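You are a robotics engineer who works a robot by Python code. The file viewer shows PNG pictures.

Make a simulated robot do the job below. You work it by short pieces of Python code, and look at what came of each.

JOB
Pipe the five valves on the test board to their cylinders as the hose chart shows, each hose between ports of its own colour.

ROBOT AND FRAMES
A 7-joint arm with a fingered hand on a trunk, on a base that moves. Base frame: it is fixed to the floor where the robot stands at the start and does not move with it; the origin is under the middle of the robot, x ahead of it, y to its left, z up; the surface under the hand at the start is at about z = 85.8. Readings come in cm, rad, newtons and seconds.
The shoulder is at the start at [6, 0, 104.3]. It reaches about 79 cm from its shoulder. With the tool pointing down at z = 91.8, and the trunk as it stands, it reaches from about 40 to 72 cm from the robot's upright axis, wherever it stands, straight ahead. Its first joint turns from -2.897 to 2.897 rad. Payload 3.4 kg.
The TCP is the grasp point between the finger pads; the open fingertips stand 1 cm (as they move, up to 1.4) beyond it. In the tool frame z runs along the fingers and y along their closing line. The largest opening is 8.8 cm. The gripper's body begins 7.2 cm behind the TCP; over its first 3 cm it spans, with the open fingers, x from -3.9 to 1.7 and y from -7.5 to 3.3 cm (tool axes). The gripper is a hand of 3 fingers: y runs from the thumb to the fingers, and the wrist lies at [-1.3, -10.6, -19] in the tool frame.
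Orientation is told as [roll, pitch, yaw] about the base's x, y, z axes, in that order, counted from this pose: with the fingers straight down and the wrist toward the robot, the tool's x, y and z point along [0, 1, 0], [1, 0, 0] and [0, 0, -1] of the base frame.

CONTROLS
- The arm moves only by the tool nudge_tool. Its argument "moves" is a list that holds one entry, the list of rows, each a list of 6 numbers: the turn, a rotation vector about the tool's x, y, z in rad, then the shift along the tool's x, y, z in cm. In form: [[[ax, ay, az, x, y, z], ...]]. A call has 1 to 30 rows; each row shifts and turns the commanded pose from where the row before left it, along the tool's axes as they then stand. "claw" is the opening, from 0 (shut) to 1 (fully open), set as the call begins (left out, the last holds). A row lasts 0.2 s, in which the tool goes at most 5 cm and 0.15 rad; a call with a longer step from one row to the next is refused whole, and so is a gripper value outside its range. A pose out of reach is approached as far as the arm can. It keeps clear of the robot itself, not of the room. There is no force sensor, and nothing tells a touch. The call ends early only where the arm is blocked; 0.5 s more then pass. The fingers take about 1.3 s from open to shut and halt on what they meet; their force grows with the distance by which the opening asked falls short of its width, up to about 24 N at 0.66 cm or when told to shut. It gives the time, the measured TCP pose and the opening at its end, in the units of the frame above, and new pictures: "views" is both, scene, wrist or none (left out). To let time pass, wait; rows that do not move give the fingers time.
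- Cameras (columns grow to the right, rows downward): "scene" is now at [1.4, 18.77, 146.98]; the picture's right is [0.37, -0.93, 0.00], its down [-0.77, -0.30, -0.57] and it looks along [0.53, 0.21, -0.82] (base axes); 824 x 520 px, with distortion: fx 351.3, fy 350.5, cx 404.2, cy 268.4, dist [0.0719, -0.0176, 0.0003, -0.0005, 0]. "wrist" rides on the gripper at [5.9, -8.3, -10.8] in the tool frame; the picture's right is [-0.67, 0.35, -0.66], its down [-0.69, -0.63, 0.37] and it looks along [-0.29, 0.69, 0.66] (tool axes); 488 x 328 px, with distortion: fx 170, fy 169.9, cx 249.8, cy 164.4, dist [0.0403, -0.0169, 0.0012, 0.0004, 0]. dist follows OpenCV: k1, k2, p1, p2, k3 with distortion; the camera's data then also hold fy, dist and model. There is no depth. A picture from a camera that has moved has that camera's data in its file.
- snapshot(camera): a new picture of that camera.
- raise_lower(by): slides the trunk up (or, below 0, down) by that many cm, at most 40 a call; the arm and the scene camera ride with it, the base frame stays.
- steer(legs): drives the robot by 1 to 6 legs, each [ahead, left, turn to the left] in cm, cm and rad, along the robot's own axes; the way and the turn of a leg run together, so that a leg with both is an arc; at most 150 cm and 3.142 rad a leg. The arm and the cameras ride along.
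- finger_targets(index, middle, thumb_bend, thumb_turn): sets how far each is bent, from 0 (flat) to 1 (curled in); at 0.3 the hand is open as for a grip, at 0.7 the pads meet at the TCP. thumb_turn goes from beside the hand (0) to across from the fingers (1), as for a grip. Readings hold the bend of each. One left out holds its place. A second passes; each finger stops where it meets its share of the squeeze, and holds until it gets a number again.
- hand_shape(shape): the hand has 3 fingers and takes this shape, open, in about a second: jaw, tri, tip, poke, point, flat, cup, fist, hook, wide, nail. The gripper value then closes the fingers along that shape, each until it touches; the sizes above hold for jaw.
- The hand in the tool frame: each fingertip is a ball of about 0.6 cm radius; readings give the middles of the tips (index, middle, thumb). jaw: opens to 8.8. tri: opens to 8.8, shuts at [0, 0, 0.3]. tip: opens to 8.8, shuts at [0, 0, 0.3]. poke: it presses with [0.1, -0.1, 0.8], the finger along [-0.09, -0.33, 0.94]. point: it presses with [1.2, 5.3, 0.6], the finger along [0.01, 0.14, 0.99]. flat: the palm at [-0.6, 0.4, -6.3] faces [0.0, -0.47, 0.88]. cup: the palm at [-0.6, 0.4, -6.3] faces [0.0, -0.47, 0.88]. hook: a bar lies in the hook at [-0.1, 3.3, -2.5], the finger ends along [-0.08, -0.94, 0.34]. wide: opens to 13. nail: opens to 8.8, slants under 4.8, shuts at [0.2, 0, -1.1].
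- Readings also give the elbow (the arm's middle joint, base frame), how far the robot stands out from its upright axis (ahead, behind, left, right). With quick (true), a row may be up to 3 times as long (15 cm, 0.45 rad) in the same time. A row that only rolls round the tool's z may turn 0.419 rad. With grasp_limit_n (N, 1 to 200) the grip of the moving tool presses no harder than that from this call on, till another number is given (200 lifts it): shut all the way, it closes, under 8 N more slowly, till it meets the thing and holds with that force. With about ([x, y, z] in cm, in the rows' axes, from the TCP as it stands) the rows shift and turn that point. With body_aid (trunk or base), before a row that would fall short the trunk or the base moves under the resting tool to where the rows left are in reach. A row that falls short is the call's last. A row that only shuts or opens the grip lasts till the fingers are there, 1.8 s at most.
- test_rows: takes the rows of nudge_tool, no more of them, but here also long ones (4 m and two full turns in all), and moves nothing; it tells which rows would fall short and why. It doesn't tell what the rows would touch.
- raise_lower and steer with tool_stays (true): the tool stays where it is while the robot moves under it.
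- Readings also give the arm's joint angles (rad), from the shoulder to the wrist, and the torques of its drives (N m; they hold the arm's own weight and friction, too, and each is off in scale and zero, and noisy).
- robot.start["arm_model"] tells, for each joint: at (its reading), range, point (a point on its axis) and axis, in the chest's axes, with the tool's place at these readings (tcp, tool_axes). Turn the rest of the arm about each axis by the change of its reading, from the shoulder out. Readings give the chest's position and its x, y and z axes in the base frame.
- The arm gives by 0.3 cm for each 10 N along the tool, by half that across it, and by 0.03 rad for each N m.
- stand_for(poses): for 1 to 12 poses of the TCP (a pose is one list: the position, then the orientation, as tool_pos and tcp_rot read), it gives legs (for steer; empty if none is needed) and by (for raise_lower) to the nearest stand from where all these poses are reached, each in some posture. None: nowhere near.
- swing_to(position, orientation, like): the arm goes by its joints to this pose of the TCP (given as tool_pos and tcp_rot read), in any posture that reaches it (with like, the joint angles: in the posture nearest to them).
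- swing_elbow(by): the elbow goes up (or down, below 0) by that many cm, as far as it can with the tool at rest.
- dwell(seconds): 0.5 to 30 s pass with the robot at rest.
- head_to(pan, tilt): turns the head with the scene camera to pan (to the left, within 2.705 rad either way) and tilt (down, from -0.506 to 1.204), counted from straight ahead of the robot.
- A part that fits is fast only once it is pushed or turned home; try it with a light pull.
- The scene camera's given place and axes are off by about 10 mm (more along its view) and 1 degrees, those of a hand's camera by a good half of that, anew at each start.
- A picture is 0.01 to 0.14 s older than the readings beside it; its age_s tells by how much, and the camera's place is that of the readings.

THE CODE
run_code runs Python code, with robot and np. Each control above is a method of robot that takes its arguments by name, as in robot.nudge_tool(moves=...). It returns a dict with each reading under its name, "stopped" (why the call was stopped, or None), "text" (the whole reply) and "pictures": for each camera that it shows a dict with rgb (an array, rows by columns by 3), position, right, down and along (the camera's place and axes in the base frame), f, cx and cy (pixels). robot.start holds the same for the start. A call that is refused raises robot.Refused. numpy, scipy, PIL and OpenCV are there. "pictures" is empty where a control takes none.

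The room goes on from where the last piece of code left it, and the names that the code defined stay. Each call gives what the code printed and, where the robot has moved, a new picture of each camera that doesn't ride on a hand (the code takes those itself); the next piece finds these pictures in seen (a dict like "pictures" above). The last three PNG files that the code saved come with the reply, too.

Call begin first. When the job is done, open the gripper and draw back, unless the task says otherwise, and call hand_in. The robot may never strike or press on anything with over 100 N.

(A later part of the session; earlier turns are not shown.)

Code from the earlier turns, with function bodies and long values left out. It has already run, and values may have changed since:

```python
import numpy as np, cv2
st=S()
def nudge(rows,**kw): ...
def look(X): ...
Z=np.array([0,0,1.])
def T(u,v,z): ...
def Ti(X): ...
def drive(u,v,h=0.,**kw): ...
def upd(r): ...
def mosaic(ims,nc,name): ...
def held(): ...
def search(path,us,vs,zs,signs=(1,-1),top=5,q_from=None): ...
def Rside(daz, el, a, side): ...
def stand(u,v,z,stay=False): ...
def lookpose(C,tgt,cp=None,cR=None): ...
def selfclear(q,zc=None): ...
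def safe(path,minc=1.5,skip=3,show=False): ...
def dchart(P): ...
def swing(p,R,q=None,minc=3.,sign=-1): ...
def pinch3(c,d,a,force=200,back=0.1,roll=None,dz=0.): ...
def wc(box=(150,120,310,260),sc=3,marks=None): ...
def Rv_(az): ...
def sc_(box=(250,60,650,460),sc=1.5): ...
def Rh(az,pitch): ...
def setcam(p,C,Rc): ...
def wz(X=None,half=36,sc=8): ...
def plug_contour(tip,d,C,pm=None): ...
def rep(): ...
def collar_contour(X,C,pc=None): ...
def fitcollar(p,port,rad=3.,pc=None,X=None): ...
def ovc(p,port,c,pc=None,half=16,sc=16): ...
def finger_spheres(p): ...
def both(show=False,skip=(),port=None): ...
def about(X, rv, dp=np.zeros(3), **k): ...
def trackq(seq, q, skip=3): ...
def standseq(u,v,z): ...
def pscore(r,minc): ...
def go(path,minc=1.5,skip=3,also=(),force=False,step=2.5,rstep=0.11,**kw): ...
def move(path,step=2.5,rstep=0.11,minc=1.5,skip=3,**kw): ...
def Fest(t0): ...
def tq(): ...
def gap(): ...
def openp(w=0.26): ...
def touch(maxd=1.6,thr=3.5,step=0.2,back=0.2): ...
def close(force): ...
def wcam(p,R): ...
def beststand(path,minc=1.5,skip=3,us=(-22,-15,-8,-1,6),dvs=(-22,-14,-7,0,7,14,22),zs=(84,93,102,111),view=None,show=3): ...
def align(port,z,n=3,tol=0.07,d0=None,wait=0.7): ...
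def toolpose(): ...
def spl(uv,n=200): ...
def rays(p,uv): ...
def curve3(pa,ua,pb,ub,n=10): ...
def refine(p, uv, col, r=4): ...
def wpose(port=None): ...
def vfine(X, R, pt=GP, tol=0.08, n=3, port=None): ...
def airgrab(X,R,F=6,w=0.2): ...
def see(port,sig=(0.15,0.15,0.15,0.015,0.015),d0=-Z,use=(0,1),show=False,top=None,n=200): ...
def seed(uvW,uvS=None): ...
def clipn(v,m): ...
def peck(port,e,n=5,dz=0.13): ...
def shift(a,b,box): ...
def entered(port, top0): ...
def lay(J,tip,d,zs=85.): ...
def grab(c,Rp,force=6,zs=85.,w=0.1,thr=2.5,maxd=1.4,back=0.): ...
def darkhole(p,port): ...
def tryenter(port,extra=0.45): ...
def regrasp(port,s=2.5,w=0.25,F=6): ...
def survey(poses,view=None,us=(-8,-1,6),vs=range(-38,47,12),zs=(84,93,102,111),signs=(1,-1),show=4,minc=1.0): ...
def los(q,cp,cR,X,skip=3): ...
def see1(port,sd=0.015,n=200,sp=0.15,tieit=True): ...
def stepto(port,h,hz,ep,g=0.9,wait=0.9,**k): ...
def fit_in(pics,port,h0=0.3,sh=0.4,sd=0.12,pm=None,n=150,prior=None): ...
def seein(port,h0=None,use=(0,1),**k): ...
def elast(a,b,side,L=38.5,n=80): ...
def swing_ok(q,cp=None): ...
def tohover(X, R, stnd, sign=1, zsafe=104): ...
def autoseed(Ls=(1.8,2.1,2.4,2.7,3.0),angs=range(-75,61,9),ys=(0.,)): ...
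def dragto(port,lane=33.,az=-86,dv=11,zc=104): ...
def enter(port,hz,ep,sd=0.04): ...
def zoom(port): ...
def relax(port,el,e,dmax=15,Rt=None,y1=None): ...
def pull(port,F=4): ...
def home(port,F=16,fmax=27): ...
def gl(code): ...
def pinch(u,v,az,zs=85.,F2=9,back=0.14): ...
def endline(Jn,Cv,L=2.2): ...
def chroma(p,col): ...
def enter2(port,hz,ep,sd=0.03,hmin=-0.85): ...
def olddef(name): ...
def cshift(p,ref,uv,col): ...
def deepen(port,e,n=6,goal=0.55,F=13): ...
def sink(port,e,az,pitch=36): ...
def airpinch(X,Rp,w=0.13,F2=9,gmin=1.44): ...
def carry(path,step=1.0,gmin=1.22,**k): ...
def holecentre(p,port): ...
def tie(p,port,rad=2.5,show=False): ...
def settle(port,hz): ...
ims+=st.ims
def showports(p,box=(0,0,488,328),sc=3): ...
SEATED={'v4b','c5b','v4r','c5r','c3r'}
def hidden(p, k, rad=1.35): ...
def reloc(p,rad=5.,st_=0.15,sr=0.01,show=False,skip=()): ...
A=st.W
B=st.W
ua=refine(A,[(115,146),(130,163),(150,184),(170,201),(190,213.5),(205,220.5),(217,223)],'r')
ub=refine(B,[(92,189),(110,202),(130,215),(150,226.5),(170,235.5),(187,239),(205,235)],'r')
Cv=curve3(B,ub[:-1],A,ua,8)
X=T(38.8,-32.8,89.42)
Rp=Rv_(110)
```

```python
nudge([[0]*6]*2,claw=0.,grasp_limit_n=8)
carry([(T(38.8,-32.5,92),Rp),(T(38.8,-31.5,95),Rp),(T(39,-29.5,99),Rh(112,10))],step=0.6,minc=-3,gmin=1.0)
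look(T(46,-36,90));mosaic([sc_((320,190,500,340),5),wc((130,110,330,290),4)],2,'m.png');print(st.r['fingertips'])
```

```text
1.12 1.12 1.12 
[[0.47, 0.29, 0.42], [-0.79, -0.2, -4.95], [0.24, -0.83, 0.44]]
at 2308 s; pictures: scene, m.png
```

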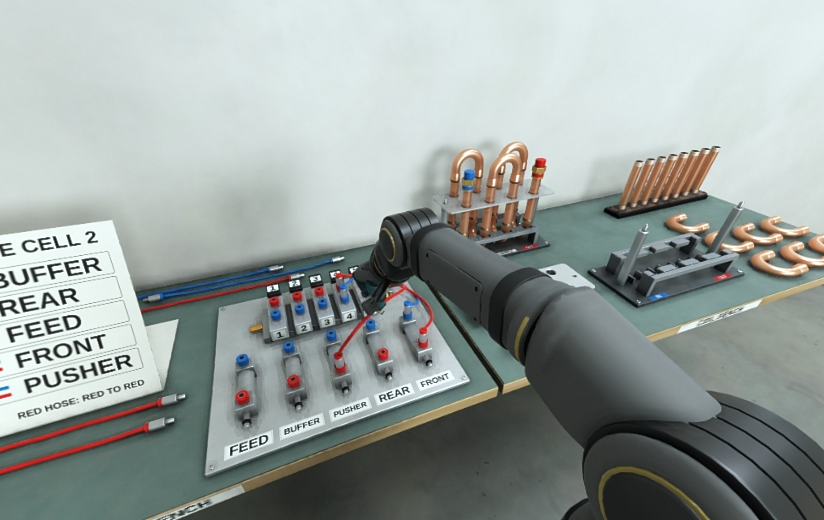

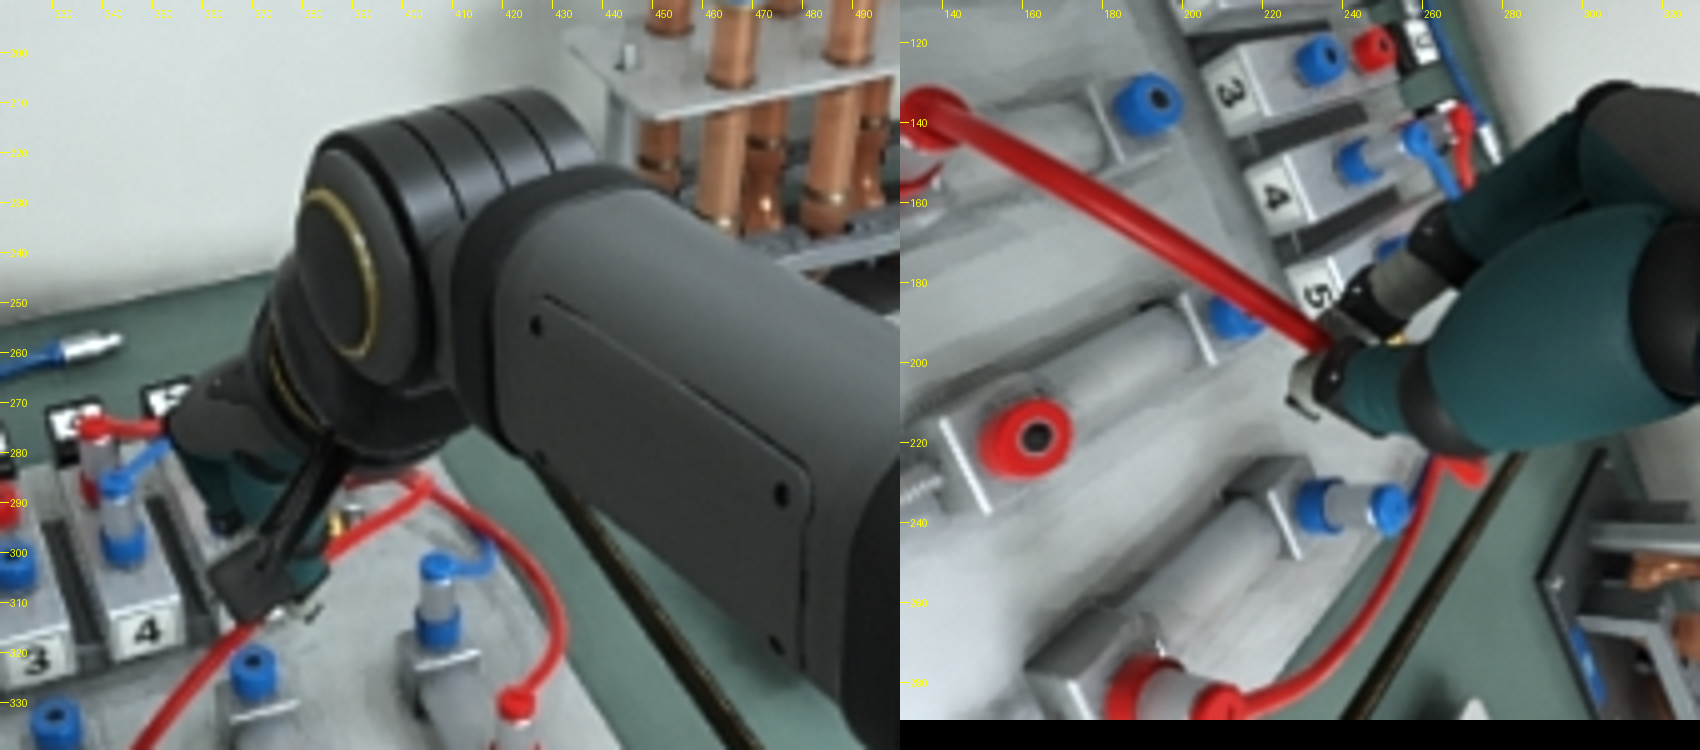

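```python
drive(-18,-38,tool_stays=True);look(T(50,-36,90));i1=sc_((340,210,480,330),6.5)
drive(-12,-8,tool_stays=True);look(T(50,-36,90));i2=sc_((340,210,480,330),6.5);print(gap());mosaic([i1,i2],2,'m.png')
```

```text
base [-17.787 -37.715  -0.007]
base [-12.453  -8.181  -0.009]
1.1199999999999999
at 2320 s; pictures: scene, m.png
```

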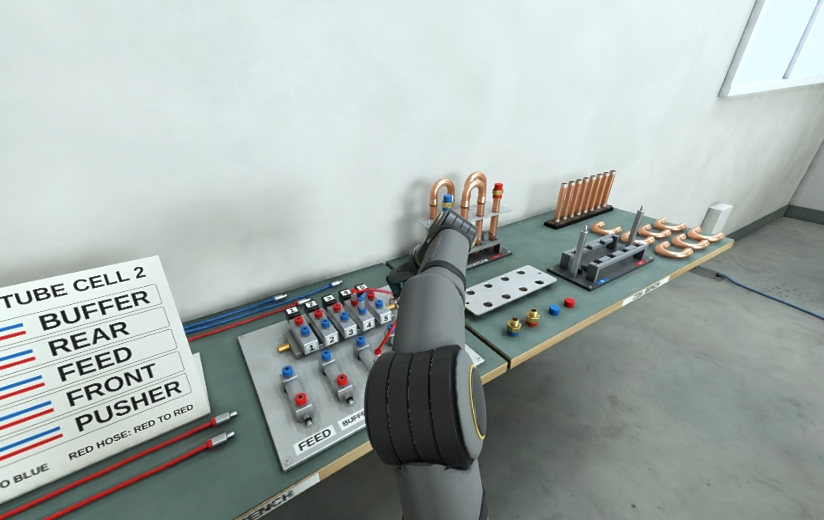

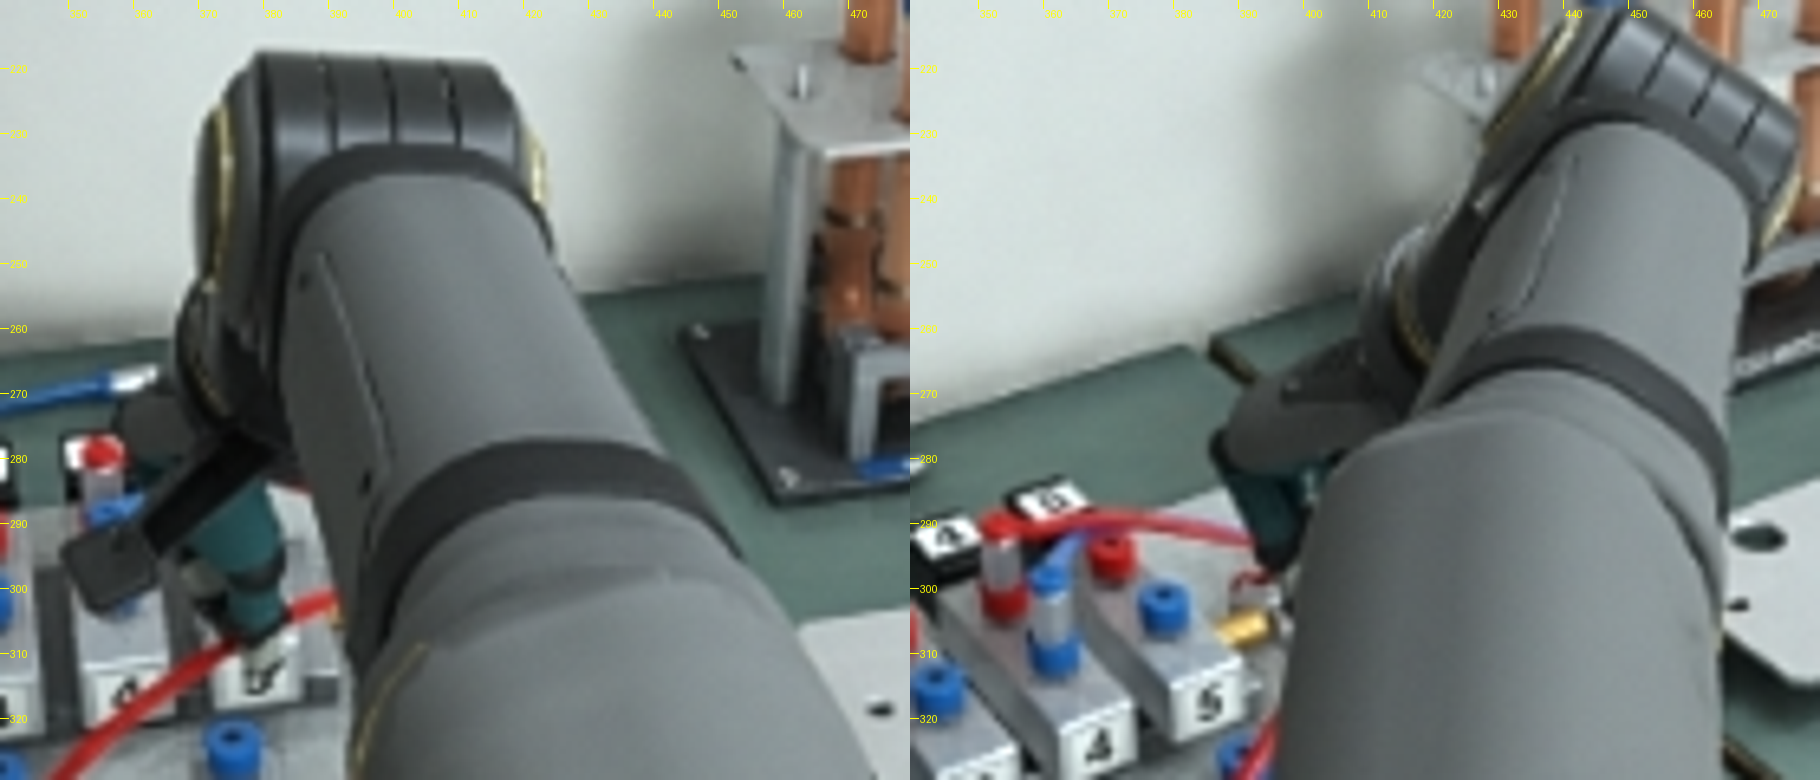

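```python
drive(-15,-32,tool_stays=True)
carry([(T(35,-28,101),Rh(120,10)),(T(30,-25,102),Rh(135,10))],step=0.6,minc=-3,gmin=0.9)
look(T(50,-36,90));mosaic([sc_((320,200,480,340),6),wc((130,110,330,290),4)],2,'m.png');print(st.r['fingertips'])
```

```text
base [-15.125 -31.677  -0.016]
1.12 1.21 
[[0.49, 0.27, 0.43], [-0.79, -0.2, -4.95], [0.24, -0.83, 0.44]]
at 2332 s; pictures: scene, m.png
```

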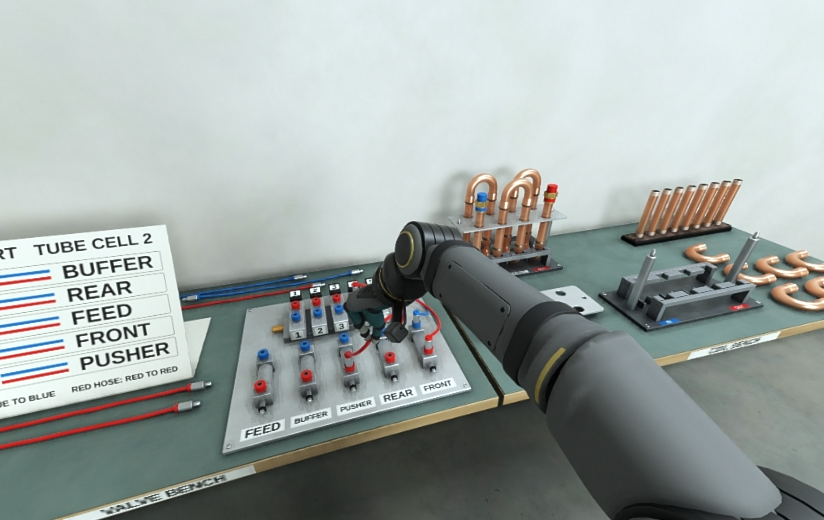

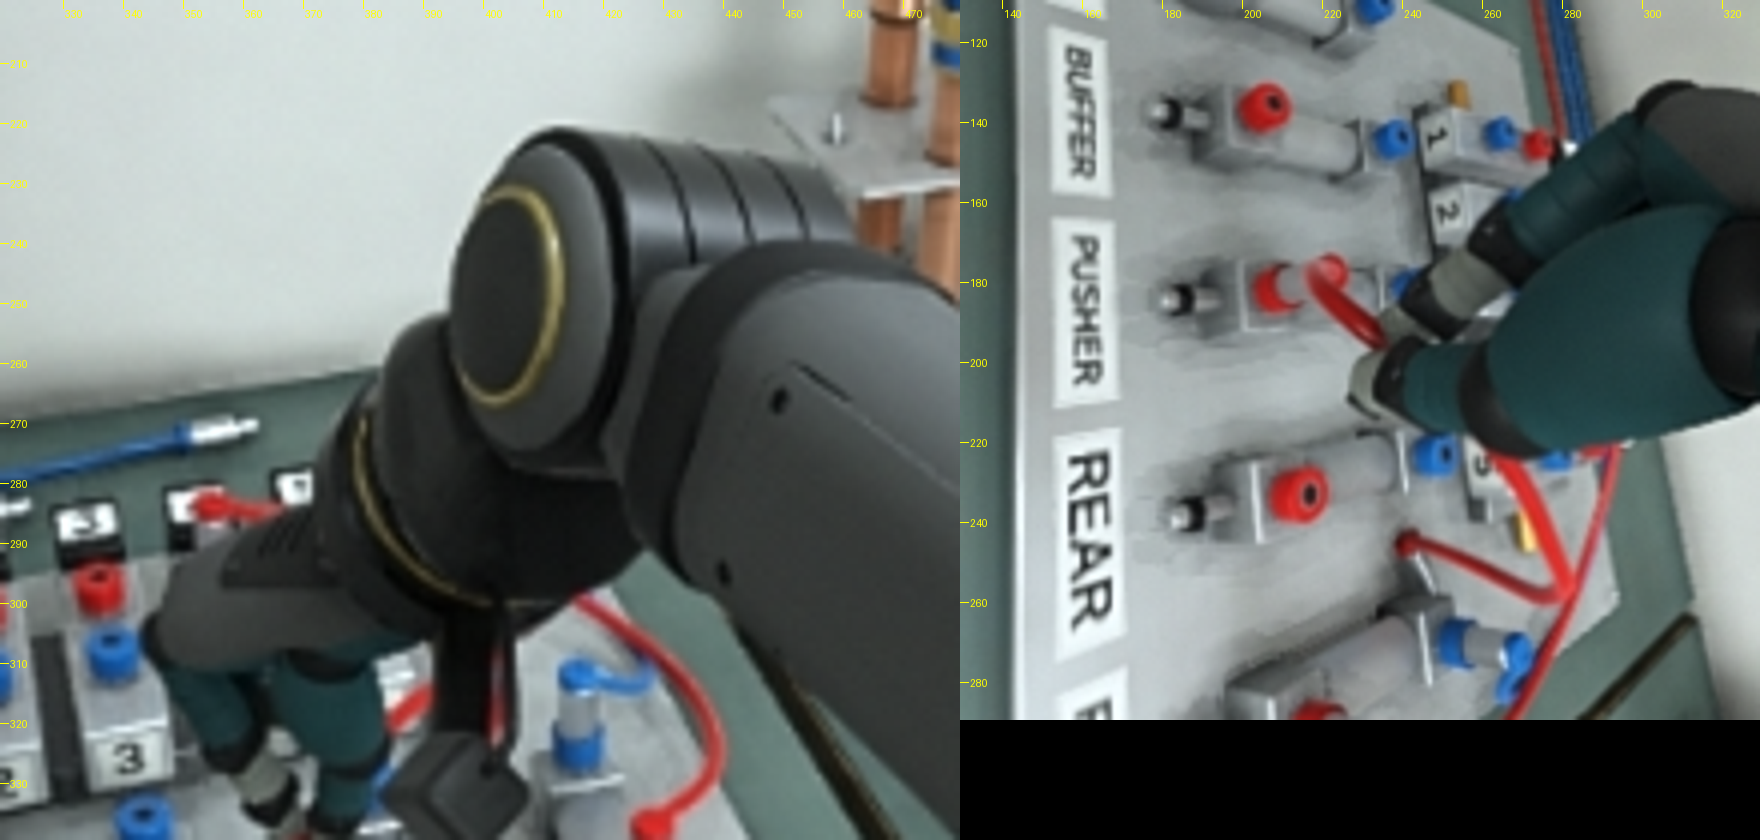

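```python
carry([(T(35,-29,100),Rh(122,10)),(T(38,-31.5,96),Rh(112,5)),(T(38.5,-32.5,92),Rv_(108))],step=0.6,minc=-3,gmin=0.9)
i1=wc((130,110,330,328),4)
nudge([[0]*6]*3,claw=0.2,grasp_limit_n=200);upd(robot.dwell(seconds=0.8));print(st.r['fingertips'])
move([(T(38.5,-32.5,100),Rv_(108))],step=1.,minc=-3)
go([(T(47,-38,102),Rv_(130))]);wpose();A=st.W
mosaic([i1,showports(A,(90,90,300,328),4)],2,'m.png');look(T(50,-36,90))
```

```text
1.10 1.10 1.10 
[[-0.02, 1.52, 0.34], [-0.86, -0.35, -3.89], [-0.08, -1.51, 0.2]]
1.71 (-1, -38.0, 84) 0.48 0.84 (np.float64(6.106203212411539), 'self') [-0.72  0.24 -1.19  1.19  0.79  1.53 -1.02] 
base [ -1.177 -37.527   0.008]
at 2353 s; pictures: scene, m.png
```

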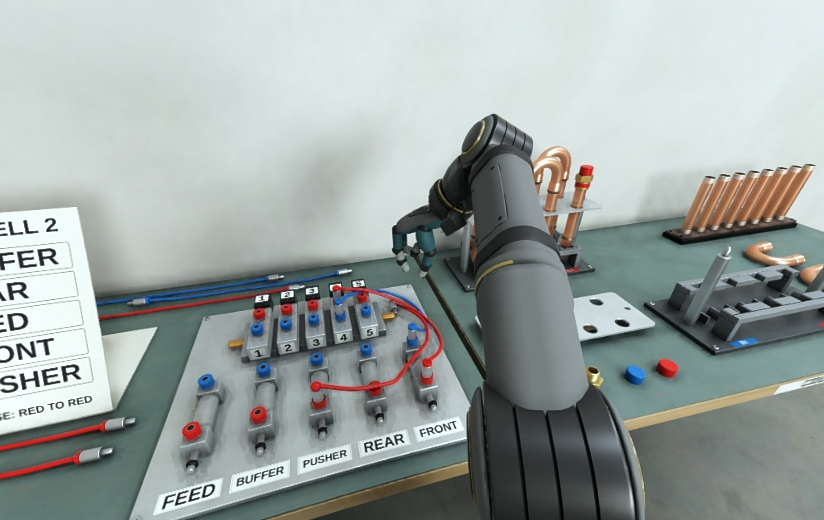

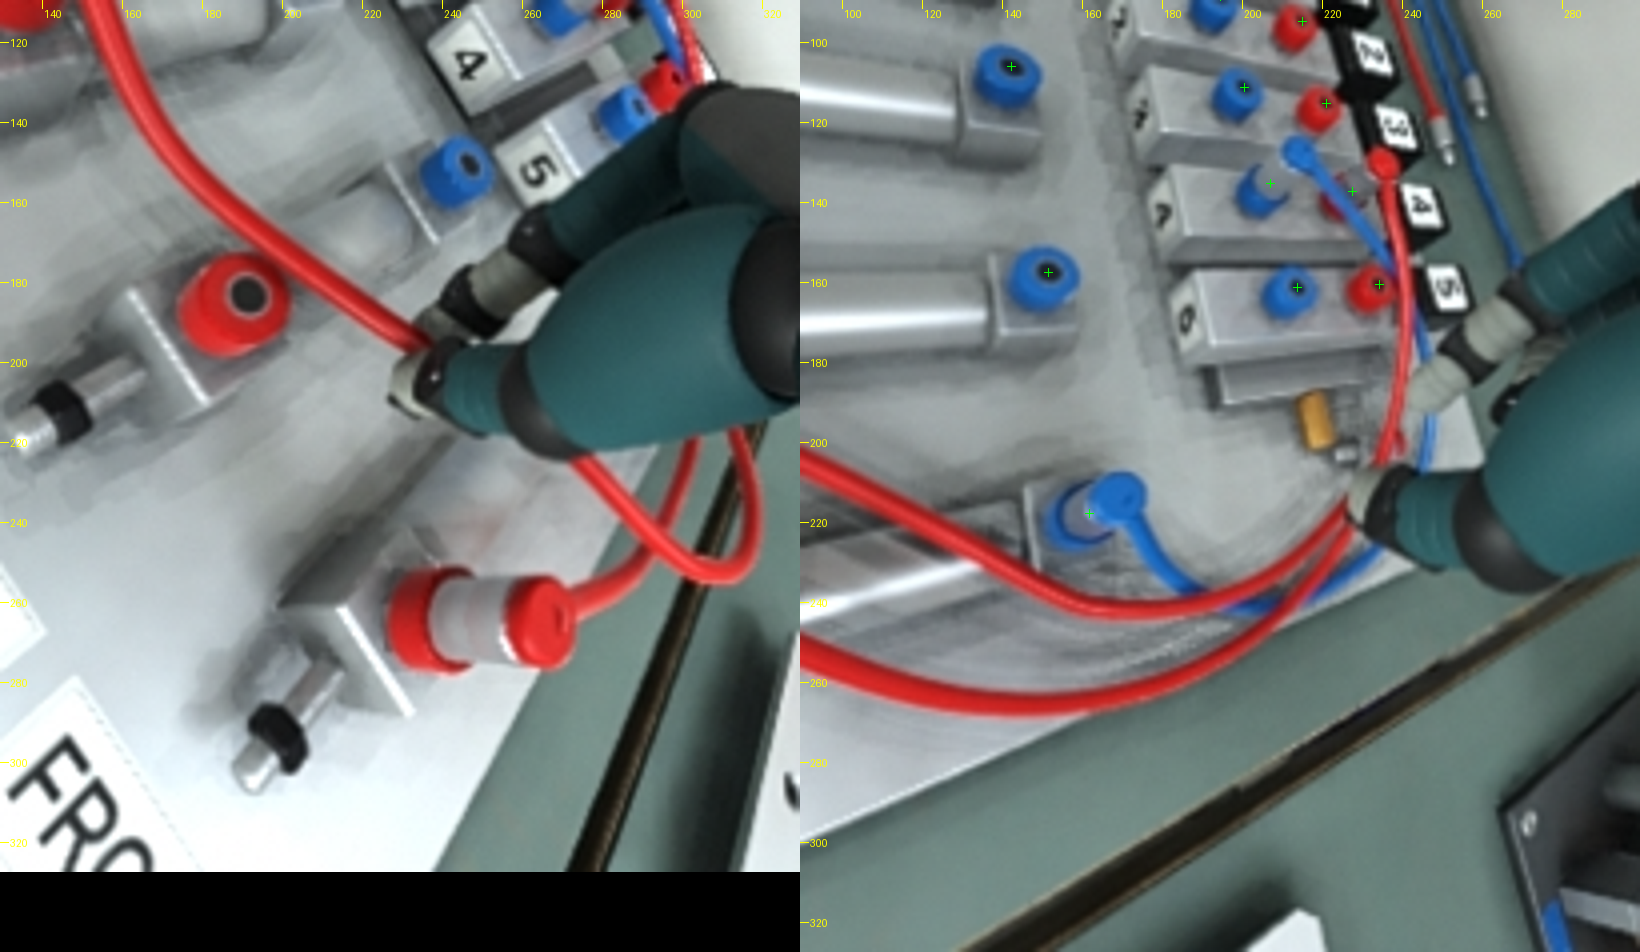

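```python
move([(T(50,-40,98),Rv_(160))]);wpose();A=st.W
move([(T(50,-35,98),Rv_(160))]);wpose();B=st.W;print(list(A.get('m',[])),list(B.get('m',[])))
mosaic([showports(A,(70,130,260,320),4.8),showports(B,(70,138,260,328),4.8)],2,'m.png')
```

```text
['c1b', 'c2b', 'c3b', 'c4b', 'c2r', 'c4r', 'v1b', 'v2b', 'v3b', 'v5b'] ['c1b', 'c2b', 'c3b', 'c4b', 'c2r', 'c4r', 'v2b', 'v3b', 'v5b', 'v3r']
at 2356 s; pictures: scene, m.png
```

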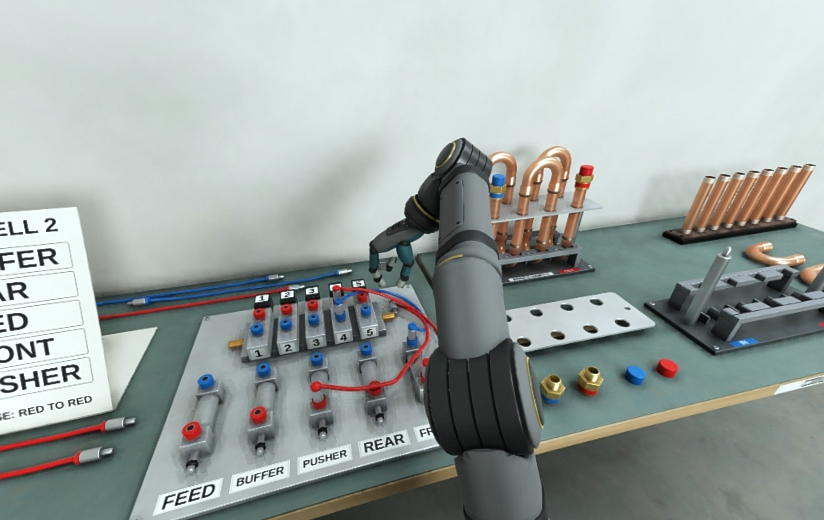

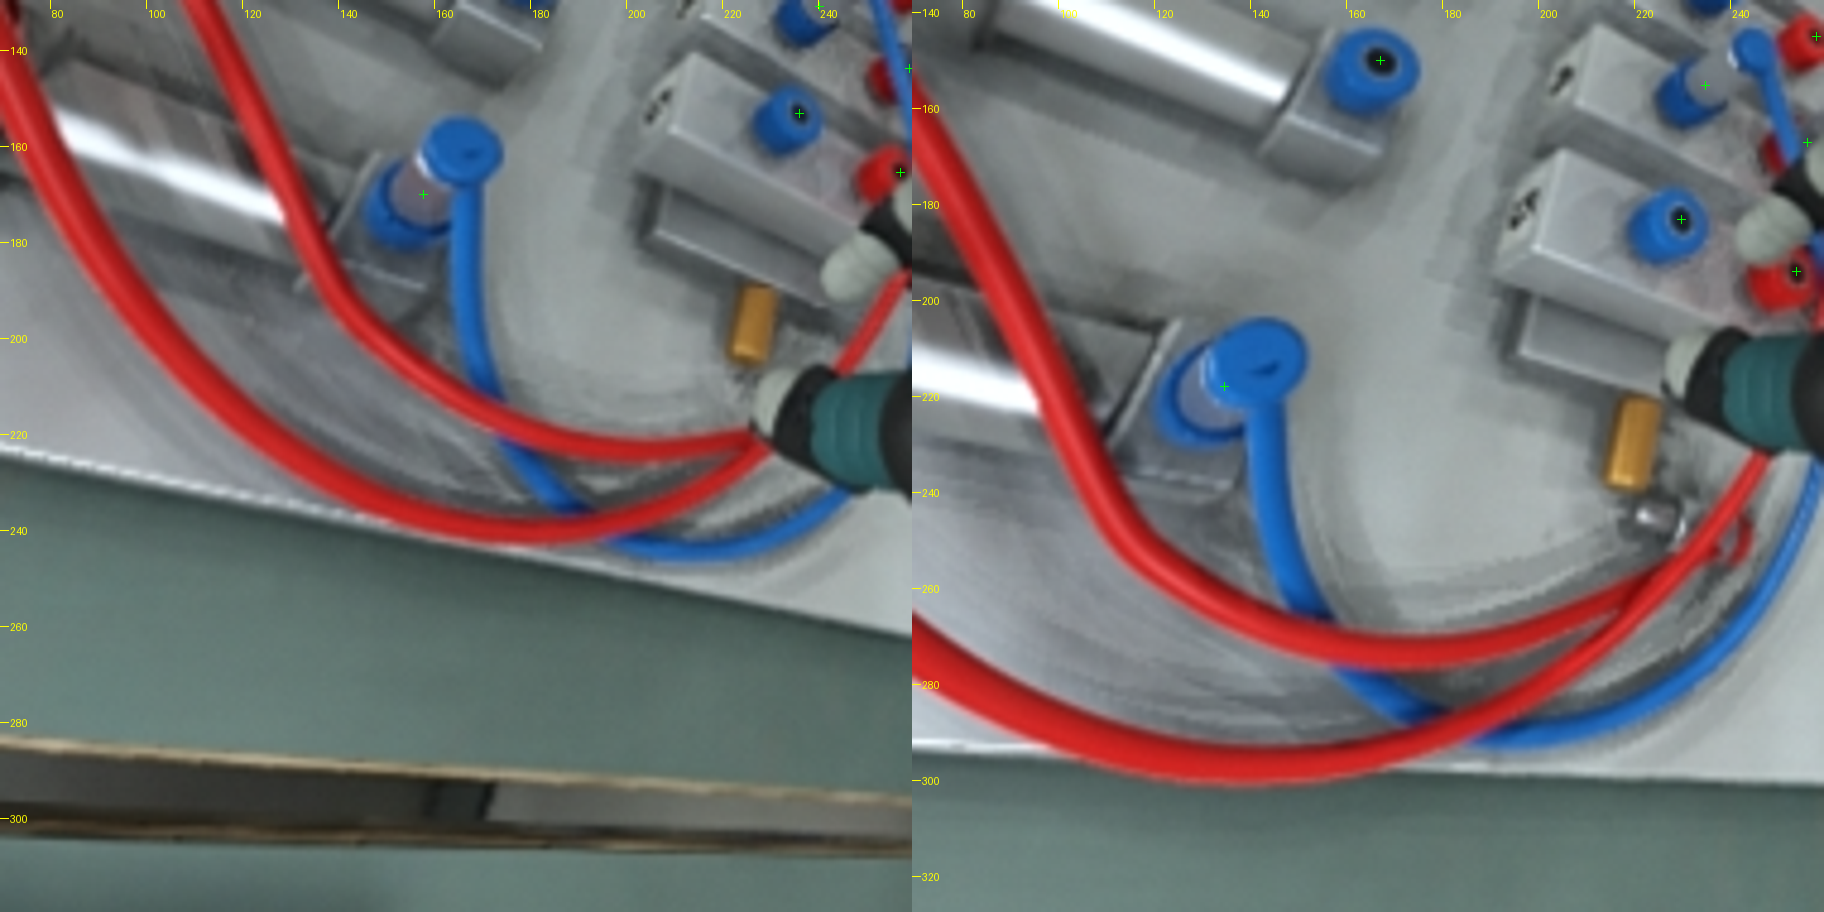

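```python
def tc(A,ua,B,ub,col,n=8):
    Cv=curve3(A,refine(A,ua,col),B,refine(B,ub,col),n);print(np.c_[Ti(Cv[:,:3]),Cv[:,3]].round(2));return Cv
Cv=tc(A,[(145,198),(160,209),(175,216.5),(190,221.5),(205,223),(220,222)],B,[(108,240),(117,253),(135,264),(155,271),(175,273.5),(195,271),(215,264),(228,257)],'r')
Cw=tc(A,[(130,225),(150,235),(170,239.5),(190,239),(210,234),(225,226)],B,[(80,274),(100,288),(125,296),(150,297),(175,292),(200,279),(220,264),(240,244)],'r')
Cb=tc(A,[(168,200),(178,224),(186,233),(200,242),(215,244.5),(232,241)],B,[(144,235),(150,260),(163,280),(180,289),(200,290.5),(220,285),(240,270),(252,252)],'b',6)
```

```text
[[ 44.2  -39.81  89.32   0.01]
 [ 45.25 -40.25  89.28   0.01]
 [ 46.41 -40.58  89.09   0.01]
 [ 47.65 -40.79  88.96   0.01]
 [ 49.   -40.85  88.84   0.01]
 [ 50.46 -40.68  88.66   0.01]
 [ 52.03 -40.29  88.52   0.01]
 [ 53.56 -39.74  88.64   0.  ]]
[[ 44.15 -42.28  88.28   0.02]
 [ 45.5  -42.62  87.96   0.02]
 [ 46.95 -42.8   87.64   0.01]
 [ 48.53 -42.77  87.41   0.  ]
 [ 50.17 -42.51  87.29   0.02]
 [ 51.84 -41.96  87.34   0.  ]
 [ 53.41 -41.06  87.56   0.01]
 [ 54.84 -39.72  87.82   0.01]]
[[ 46.24 -39.44  89.57   0.  ]
 [ 47.84 -40.58  87.65   0.  ]
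 [ 49.57 -41.64  87.62   0.02]
 [ 52.29 -42.22  86.17   0.01]
 [ 54.75 -42.09  86.34   0.01]
 [ 57.17 -41.19  86.76   0.01]]
at 2356 s; pictures: none, as the robot has not moved
```

```python
X=T(51.5,-40.45,88.52);Rp=Rv_(14)
move([(T(50,-36,102),Rv_(160))])
tohover(X+Z*9,Rp,(2,-32,100))
if airpinch(X,Rp,gmin=1.25,F2=8) or gap()>1.05:
    carry([(T(47.5,-40,93.5),Rv_(14)),(T(45,-38,98),Rv_(20)),(T(45,-36,104),Rv_(28))],step=0.6,minc=-3,gmin=0.9)
    look(T(50,-36,92));ims+=[sc_((320,200,480,340),3.5),wc((90,90,330,290),2.5)];mosaic(ims,3,'m.png');print(st.r['fingertips'])
```

```text
swung [-0.06  0.24 -0.03  1.7  -0.69  1.15  1.63] dq 0.03 (6.2, 'rack', 3)
base [  2.006 -32.054   0.005]
at [ 51.3 -40.5  97.5] [-0.07  0.23 -0.04  1.71 -0.69  1.15  1.64]
[ 0.05 -0.   -0.02] []
gap 1.44 [[0.24, 0.72, 0.46], [-0.71, -0.13, -4.96], [0.04, -0.72, 0.43]]
1.44 1.44 0.59
at 2381 s; pictures: scene, m.png
```

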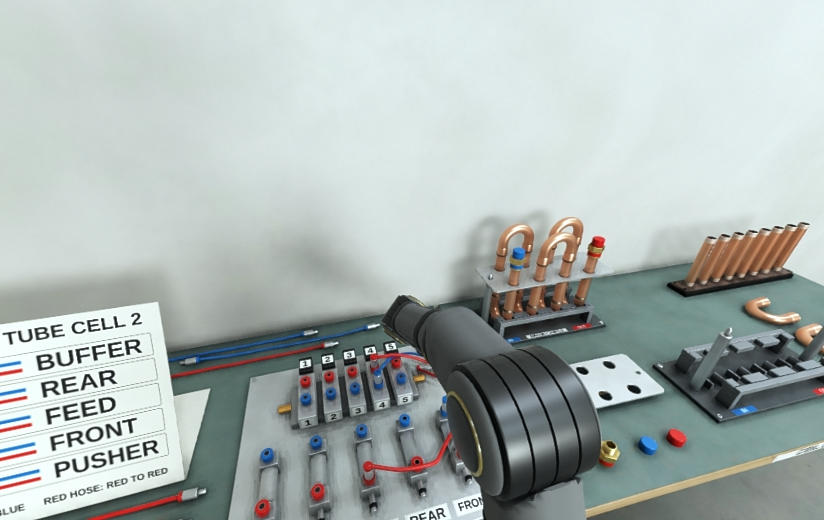

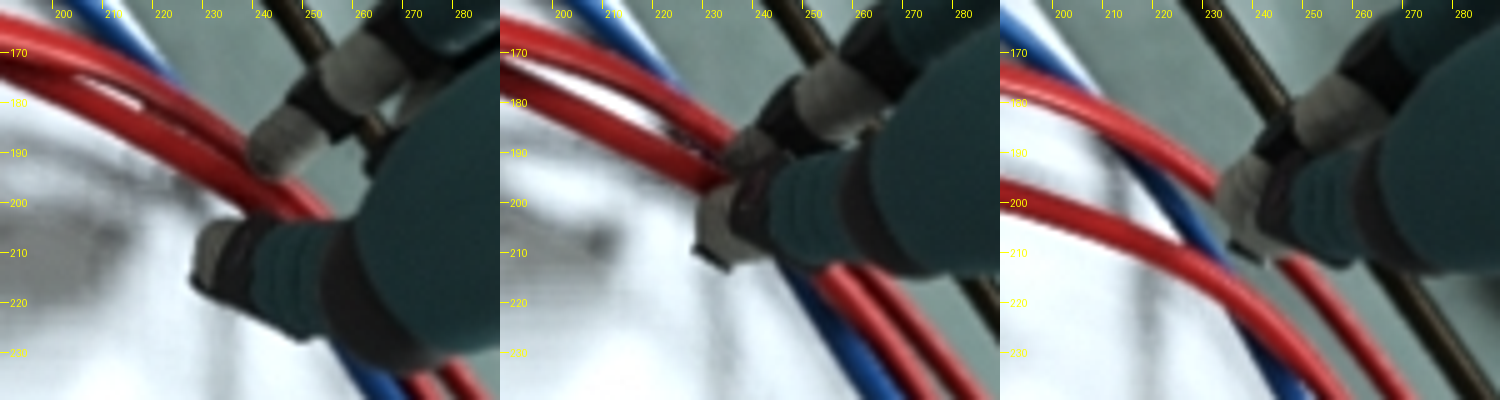

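```python
import time
print(st.p, st.R, SEATED)
print(olddef('airpinch'))
print(olddef('carry'))
print(olddef('tohover'))
print(olddef('pinch'))
print(olddef('dragto'))
```

```text
[ 58.82 -28.31  91.27] [[ 0.894  0.448  0.002]
 [ 0.448 -0.894  0.   ]
 [ 0.002  0.001 -1.   ]] {'c5r', 'c3r', 'v4r', 'c5b', 'v4b'}
[(276, "def airpinch(X,Rp,w=0.13,F2=9):\n    openp(w);move([(X+Z*2.5-Rp@GP,Rp)],minc=-3,step=1.2);vfine(X+Z*1.2,Rp,n=2,tol=0.15);e=vfine(X,Rp);print(Ti(e).round(2),list(st.W.get('m',[])));ims[:]=[wc((190,160,290,240),5)]\n    g=close(6);print('gap %.2f'%g,st.r['fingertips']);ims.append(wc((190,160,290,240),5))\n    if g>1.36:\n        rel(Z*1,step=0.4);g1=gap();rel(Z*1.5,step=0.6);g2=gap();nudge([[0]*6]*2,claw=0.,grasp_limit_n=F2);ims.append(wc((190,160,290,240),5));print(g1,g2,gap())\n    mosaic(ims,3,'m.png');return g>1.36 and gap()>1.3"), (292, "def airpinch(X,Rp,w=0.13,F2=9,gmin=1.44):\n    openp(w);up=-Rp[:,2];move([(X+up*3-Rp@GP,Rp)],minc=-3,step=1.2);vfine(X+up*1.2,Rp,n=2,tol=0.15);e=vfine(X,Rp);print(Ti(e).round(2),list(st.W.get('m',[])));ims[:]=[wc((190,160,290,240),5)]\n    g=close(6);print('gap %.2f'%g,st.r['fingertips']);ims.append(wc((190,160,290,240),5))\n    if g>gmin:\n        rel(Z*1,step=0.4);g1=gap();rel(Z*1.5,step=0.6);g2=gap();nudge([[0]*6]*2,claw=0.,grasp_limit_n=F2);ims.append(wc((190,160,290,240),5));print(g1,g2,gap())\n    mosaic(ims,3,'m.png');return g>gmin and gap()>1.3")]
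[(293, "def carry(path,step=1.0,gmin=1.22,**k):\n    for w in path:\n        move([w],step=step,rstep=0.06,**k);g=gap();print('%.2f'%g,end=' ')\n        if g<gmin: print('GRIP WEAK at',Ti(st.p).round(1));return False\n    print();return True")]
[(221, "def tohover(X,R,stnd,sign=1,zsafe=104,via=None):\n    # empty hand: rise, drive, swing to above X, come down\n    if st.p[2]<zsafe-3:\n        try: move([(st.p+Z*(zsafe-3-st.p[2]),st.R)])\n        except RuntimeError: upd(robot.raise_lower(by=float(zsafe-3-st.p[2])))\n    u,v,z=stnd;b=basepos();cp,cR=chest(u,v,0,z);q=fam(X,R,cp,cR,sign=sign);dz=max(0,zsafe-X[2])\n    if z+dz>122: dz=122-z\n    # the same posture, with the trunk dz higher\n    if z+dz>st.cp[2]: stand(b[0],b[1],z+dz)\n    zc=st.cp[2]\n    for k in (0,1):\n        bb=basepos();c=swing_check(q)\n        ok=min(clear(q if k==0 else st.q,*chest(*(np.array(bb[:2])+t*(np.array([u,v])-bb[:2])),0,zc),0)[0] for t in np.linspace(0,1,8))\n        if k==0 and c[0][0]>3 and c[1][:,2].min()>99 and ok>3:\n            pp,RR=fk(q)[:2];swing(st.cp+st.cR@pp,st.cR@RR,q);drive(u,v);break\n        if k==1:\n            if ok<3: raise RuntimeError('drive not clear %s'%ok)\n            drive(u,v);c=swing_check(q)\n            if c[1][:,2].min()<99: raise RuntimeError('swing low %s'%c[1].round(0))\n            pp,RR=fk(q)[:2];swing(st.cp+st.cR@pp,st.cR@RR,q)\n    cl=clear(st.q,*chest(u,v,0,z),3)\n    if cl[0]<0.5: raise RuntimeError('low clearance %s'%(cl,))\n    stand(u,v,z);move([(X,R)],minc=0.3);print('at',Ti(st.p).round(1),st.q.round(2))"), (240, "def tohover(X,R,stnd,sign=1,zsafe=104):\n    # empty hand: rise, drive, swing to above X, come down\n    if st.p[2]<zsafe-3:\n        try: move([(st.p+Z*(zsafe-3-st.p[2]),st.R)])\n        except RuntimeError: upd(robot.raise_lower(by=float(min(zsafe-3-st.p[2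],st.r['trunk travel left (down, up)'][1]-0.1))))\n    u,v,z=stnd;b=basepos();cp,cR=chest(u,v,0,z);q=fam(X,R,cp,cR,sign=sign);dz=min(max(0,zsafe-X[2]),111.5-z)\n    if z+dz>st.cp[2]: stand(b[0],b[1],z+dz)\n    zc=st.cp[2]\n    for k in (0,1):\n        bb=basepos();qq=q if k==0 else st.q\n        ok=min(clear(qq,*chest(*(np.array(bb[:2])+t*(np.array([u,v])-bb[:2])),0,zc),0)[0] for t in np.linspace(0,1,8))\n        hz=(st.cp+st.cR@fk(qq)[0])[2]\n        if k==0 and swing_ok(q) and ok>3 and hz>98.5:\n            pp,RR=fk(q)[:2];swing(st.cp+st.cR@pp,st.cR@RR,q);drive(u,v);break\n        if k==1:\n            if np.hypot(bb[0]-u,bb[1]-v)>1.2:\n                if ok<3 or hz<98.5: raise RuntimeError('drive not clear %s'%ok)\n                drive(u,v)\n            if not swing_ok(q): raise RuntimeError('swing not ok %s %s'%(swing_check(q)[0],swing_check(q)[1].round(0)))\n            pp,RR=fk(q)[:2];swing(st.cp+st.cR@pp,st.cR@RR,q)\n    cl=clear(st.q,*chest(u,v,0,z),3)\n    if cl[0]<0.5: raise RuntimeError('low clearance %s'%(cl,))\n    stand(u,v,z);move([(X,R)],minc=0.3);print('at',Ti(st.p).round(1),st.q.round(2))")]
[(52, "def pinch(c,d,a,force=10,back=0.1,dz=-0.05):\n    Rp=Rpick(d,a);X=c-d*back+Z*dz\n    goto(X+Z*2.5-Rp@GP,Rp);fine(X+Z*1.3-Rp@GP,Rp,tol=0.12,n=2);e=fine(X-Rp@GP,Rp,n=2);print('pinch err',e,st.q)\n    nudge([[0]*6]*2,claw=0.0,grasp_limit_n=force);st.pd=dirtool(a);return Rp"), (69, "def pinch(c,d,a,force=200,back=0.1,dz=-0.05,side=0.,up=Z):\n    Rp=Rpick(d,a,up);X=c-d*back+Z*dz;y=Rp[:,1]\n    goto(X+y*side+Z*2.5-Rp@GP,Rp);fine(X+y*side+Z*1.3-Rp@GP,Rp,tol=0.12,n=2)\n    if side: fine(X+y*side-Rp@GP,Rp,tol=0.15,n=1)\n    e=fine(X-Rp@GP,Rp,n=2);print('pinch err',e,st.q)\n    if e[2]<-0.17 or np.linalg.norm(e)>0.3: print('BLOCKED, not closing');return None\n    nudge([[0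]*6]*2,claw=0.0,grasp_limit_n=force);st.pd=dirtool(a);return Rp"), (74, "def pinch(c,d,a,force=200,back=0.1,dz=-0.05,side=0.,up=Z):\n    Rp=Rpick(d,a,up);X=c-d*back+Z*dz;y=Rp[:,1]\n    goto(X+y*side+Z*2.5-Rp@GP,Rp);fine(X+y*side+Z*1.3-Rp@GP,Rp,tol=0.12,n=2)\n    if side: fine(X+y*side-Rp@GP,Rp,tol=0.15,n=1)\n    e=fine(X-Rp@GP,Rp,n=2);print('pinch err',e,st.q)\n    if e[2]<-0.17 or np.linalg.norm(e)>0.3: print('BLOCKED, not closing');return None\n    print('gap',round(close(force),2));st.pd=dirtool(a);return Rp"), (223, "def pinch(u,v,az,zs=85.,F2=9,z=None):\n    # (u,v) read in the ortho picture of st.W\n    X=T(u,v,zs+0.4);dR=camR(st.wp)@camR(st.W).T;X2=st.wp['position']+dR@(X-st.W['position']);print('frame shift',Ti(X2-X).round(2))\n    ok=grab(X2,Rv_(az),6,zs=zs,back=0.08);ims[:]=[st.im0,st.im1]\n    if ok:\n        rel(Z*1,step=0.4);g1=gap();rel(Z*2,step=0.6);g2=gap();nudge([[0]*6]*2,claw=0.,grasp_limit_n=F2);ims.append(wc((190,160,290,240),5));print(g1,g2,gap())\n    mosaic(ims,3,'m.png');return ok and gap()>1.25"), (270, "def pinch(u,v,az,zs=85.,F2=9,back=0.14):\n    X=T(u,v,zs+0.4);dR=camR(st.wp)@camR(st.W).T;X2=st.wp['position']+dR@(X-st.W['position'])\n    ok=grab(X2,Rv_(az),6,zs=zs,back=back);ims[:]=[st.im0,st.im1]\n    if ok:\n        rel(Z*1,step=0.4);g1=gap();rel(Z*2,step=0.6);g2=gap();nudge([[0]*6]*2,claw=0.,grasp_limit_n=F2);ims.append(wc((190,160,290,240),5));print(g1,g2,gap())\n    mosaic(ims,3,'m.png');return ok and gap()>1.25")]
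[(241, "def dragto(port,lane=33.,az=-86,dv=11,zc=104):\n    P=Ti(PT[port]);t=Ti(st.p)\n    move([(T(t[0],t[1]-1,93),Rv_(-92)),(T(lane,t[1]-4,98),Rh(-88,10))],step=1.5,minc=0.3);print(gap())\n    drive(6,Ti(st.p)[1]+dv,tool_stays=True);v0=basepos()[1];v1=P[1]+2+dv\n    for v in np.linspace(v0,v1,int(np.ceil(abs(v1-v0)/22))+1)[1:]: drive(6,v)\n    print(gap());move([(PT[port]-azv(az)*2.1+Z*6.3,Rh(az,18))],step=1.);upd(robot.dwell(seconds=0.8))\n    wpose(port);autoseed();st.y0=0.;hz,ep=see1(port);ims[:]=st.ims+[wc((130,110,310,270),2.8)];mosaic(ims,2,'m.png');return hz,ep")]
at 2381 s; pictures: none, as the robot has not moved
```

```python
def last(n):
    d=olddef(n); print(d[-1][1] if d else 'none '+n); print()
for n in ['Rv_','Rh','vfine','wpose','tc','curve3','endline','tri','ortho','wc','sc_','look','here','both','move','rel','about','stand','drive','survey','beststand','openp','close','gap','grab']:
    last(n)
```

```text
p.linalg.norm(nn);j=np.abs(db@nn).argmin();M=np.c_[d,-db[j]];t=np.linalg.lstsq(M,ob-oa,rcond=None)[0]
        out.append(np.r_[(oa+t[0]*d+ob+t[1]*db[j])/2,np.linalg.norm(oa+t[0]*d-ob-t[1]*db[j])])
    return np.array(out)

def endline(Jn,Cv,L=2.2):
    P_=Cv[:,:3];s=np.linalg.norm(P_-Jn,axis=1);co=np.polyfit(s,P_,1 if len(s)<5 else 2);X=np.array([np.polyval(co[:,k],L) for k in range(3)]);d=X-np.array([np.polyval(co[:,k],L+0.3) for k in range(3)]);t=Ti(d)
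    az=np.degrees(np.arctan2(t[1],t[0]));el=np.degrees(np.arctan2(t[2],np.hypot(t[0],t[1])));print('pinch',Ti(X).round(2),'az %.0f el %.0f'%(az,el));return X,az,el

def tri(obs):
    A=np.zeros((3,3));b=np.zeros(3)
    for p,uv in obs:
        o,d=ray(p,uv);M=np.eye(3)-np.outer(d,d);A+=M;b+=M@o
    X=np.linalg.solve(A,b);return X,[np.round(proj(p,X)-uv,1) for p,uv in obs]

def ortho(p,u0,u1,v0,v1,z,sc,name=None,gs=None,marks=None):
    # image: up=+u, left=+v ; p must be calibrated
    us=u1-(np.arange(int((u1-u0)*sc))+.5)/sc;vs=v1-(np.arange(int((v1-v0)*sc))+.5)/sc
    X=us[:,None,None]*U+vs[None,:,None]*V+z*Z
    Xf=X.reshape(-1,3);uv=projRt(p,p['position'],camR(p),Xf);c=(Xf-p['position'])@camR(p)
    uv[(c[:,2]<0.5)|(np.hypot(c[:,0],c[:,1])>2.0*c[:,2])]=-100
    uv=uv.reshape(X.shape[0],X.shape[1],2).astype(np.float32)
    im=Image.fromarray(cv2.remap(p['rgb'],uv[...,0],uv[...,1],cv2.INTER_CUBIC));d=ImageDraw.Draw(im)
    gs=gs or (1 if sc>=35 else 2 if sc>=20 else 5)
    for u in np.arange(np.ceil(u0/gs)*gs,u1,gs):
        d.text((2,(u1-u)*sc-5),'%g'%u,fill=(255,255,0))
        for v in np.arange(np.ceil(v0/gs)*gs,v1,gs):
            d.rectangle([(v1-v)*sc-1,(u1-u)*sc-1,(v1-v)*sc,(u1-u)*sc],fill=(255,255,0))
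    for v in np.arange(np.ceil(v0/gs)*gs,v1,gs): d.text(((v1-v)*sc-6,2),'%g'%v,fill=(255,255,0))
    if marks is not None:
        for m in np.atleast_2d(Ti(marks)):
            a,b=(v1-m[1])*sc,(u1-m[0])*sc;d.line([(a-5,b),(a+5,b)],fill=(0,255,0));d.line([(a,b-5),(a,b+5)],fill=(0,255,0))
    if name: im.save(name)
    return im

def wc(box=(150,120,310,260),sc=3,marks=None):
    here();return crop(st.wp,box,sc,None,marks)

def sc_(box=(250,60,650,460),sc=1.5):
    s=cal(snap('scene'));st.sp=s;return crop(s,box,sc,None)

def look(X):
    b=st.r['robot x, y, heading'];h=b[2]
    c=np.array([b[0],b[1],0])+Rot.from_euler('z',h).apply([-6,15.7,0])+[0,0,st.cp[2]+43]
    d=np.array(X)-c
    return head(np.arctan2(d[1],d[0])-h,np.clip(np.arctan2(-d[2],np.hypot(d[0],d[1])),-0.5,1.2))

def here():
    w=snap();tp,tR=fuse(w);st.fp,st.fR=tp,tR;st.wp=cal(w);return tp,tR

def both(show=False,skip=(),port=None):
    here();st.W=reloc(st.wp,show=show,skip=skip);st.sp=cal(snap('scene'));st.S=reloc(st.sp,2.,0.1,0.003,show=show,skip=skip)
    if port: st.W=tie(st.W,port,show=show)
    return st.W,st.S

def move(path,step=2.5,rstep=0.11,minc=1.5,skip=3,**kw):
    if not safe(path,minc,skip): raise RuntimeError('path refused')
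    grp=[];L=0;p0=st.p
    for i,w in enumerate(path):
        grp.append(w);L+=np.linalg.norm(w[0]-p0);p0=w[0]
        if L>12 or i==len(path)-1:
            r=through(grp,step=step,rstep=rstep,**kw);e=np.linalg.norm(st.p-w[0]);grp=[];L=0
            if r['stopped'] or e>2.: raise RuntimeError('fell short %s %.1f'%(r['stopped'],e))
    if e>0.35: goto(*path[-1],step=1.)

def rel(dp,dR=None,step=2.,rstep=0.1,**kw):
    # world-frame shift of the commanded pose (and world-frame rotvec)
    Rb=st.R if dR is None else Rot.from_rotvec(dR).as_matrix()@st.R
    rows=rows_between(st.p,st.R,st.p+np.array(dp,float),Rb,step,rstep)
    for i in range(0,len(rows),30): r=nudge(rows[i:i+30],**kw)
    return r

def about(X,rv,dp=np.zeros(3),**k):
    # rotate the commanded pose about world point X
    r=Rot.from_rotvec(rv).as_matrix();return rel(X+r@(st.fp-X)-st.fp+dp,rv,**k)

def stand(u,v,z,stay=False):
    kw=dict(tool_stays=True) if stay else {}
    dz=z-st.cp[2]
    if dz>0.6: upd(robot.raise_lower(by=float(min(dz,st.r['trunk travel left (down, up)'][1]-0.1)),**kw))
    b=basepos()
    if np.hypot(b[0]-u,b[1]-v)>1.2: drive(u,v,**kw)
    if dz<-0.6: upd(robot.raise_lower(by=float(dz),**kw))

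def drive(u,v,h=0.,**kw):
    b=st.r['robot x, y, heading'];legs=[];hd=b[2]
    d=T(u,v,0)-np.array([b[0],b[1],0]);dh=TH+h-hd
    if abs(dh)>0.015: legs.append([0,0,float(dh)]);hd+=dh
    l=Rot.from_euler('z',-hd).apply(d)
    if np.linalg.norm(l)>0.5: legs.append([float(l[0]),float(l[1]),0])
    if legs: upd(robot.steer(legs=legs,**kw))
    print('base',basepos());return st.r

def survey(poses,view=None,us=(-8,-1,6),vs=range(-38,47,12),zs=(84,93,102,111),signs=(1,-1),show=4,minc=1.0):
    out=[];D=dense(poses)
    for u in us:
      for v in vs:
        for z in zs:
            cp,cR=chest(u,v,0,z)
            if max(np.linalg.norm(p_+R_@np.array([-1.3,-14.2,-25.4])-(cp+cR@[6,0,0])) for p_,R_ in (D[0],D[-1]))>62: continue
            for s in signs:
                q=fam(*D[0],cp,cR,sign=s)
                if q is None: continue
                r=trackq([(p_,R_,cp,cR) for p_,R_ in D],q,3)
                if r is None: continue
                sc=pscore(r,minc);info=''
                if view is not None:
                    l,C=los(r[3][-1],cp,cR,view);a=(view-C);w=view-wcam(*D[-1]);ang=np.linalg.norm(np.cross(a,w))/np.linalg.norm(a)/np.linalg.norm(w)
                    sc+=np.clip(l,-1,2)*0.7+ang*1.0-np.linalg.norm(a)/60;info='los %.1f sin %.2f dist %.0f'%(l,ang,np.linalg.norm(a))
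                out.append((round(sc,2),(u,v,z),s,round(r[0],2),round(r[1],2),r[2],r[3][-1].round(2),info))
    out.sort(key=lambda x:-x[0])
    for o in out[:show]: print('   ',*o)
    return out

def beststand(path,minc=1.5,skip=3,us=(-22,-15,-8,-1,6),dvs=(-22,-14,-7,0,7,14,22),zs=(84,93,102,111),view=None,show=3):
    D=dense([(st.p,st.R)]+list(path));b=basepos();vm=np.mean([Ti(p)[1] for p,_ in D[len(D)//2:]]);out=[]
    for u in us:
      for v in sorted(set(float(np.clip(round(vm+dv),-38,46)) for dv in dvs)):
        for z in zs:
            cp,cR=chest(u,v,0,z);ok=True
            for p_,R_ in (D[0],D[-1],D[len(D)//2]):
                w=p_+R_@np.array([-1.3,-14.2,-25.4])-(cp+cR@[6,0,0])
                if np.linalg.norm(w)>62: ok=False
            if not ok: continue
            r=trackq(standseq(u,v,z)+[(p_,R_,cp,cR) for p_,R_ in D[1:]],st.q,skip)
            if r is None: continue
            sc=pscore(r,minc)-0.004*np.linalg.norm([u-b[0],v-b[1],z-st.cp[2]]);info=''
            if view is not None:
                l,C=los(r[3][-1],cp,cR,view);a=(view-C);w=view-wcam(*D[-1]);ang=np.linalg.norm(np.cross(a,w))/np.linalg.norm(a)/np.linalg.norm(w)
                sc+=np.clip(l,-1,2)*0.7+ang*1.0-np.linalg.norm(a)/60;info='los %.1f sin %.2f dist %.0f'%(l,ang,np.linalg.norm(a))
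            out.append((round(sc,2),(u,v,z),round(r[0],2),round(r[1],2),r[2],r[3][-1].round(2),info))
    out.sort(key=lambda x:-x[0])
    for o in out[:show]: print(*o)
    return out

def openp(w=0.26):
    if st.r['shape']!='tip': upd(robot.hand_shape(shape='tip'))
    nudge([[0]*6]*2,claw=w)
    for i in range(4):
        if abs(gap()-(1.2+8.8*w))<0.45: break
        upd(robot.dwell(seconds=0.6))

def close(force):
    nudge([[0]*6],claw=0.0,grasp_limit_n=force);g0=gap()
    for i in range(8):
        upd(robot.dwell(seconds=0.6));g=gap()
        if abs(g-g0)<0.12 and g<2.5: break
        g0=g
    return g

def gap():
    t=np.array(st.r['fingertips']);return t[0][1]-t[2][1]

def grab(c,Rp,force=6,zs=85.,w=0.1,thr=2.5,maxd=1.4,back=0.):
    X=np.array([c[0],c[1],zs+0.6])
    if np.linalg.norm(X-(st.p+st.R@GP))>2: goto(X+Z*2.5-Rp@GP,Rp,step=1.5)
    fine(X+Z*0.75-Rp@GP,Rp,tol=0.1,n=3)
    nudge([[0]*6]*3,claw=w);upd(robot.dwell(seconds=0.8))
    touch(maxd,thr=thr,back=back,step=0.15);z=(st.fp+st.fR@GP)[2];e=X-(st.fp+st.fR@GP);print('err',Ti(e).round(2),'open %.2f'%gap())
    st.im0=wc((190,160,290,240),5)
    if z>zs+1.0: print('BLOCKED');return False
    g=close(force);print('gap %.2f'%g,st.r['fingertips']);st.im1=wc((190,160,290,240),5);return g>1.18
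at 2381 s; pictures: none, as the robot has not moved
```

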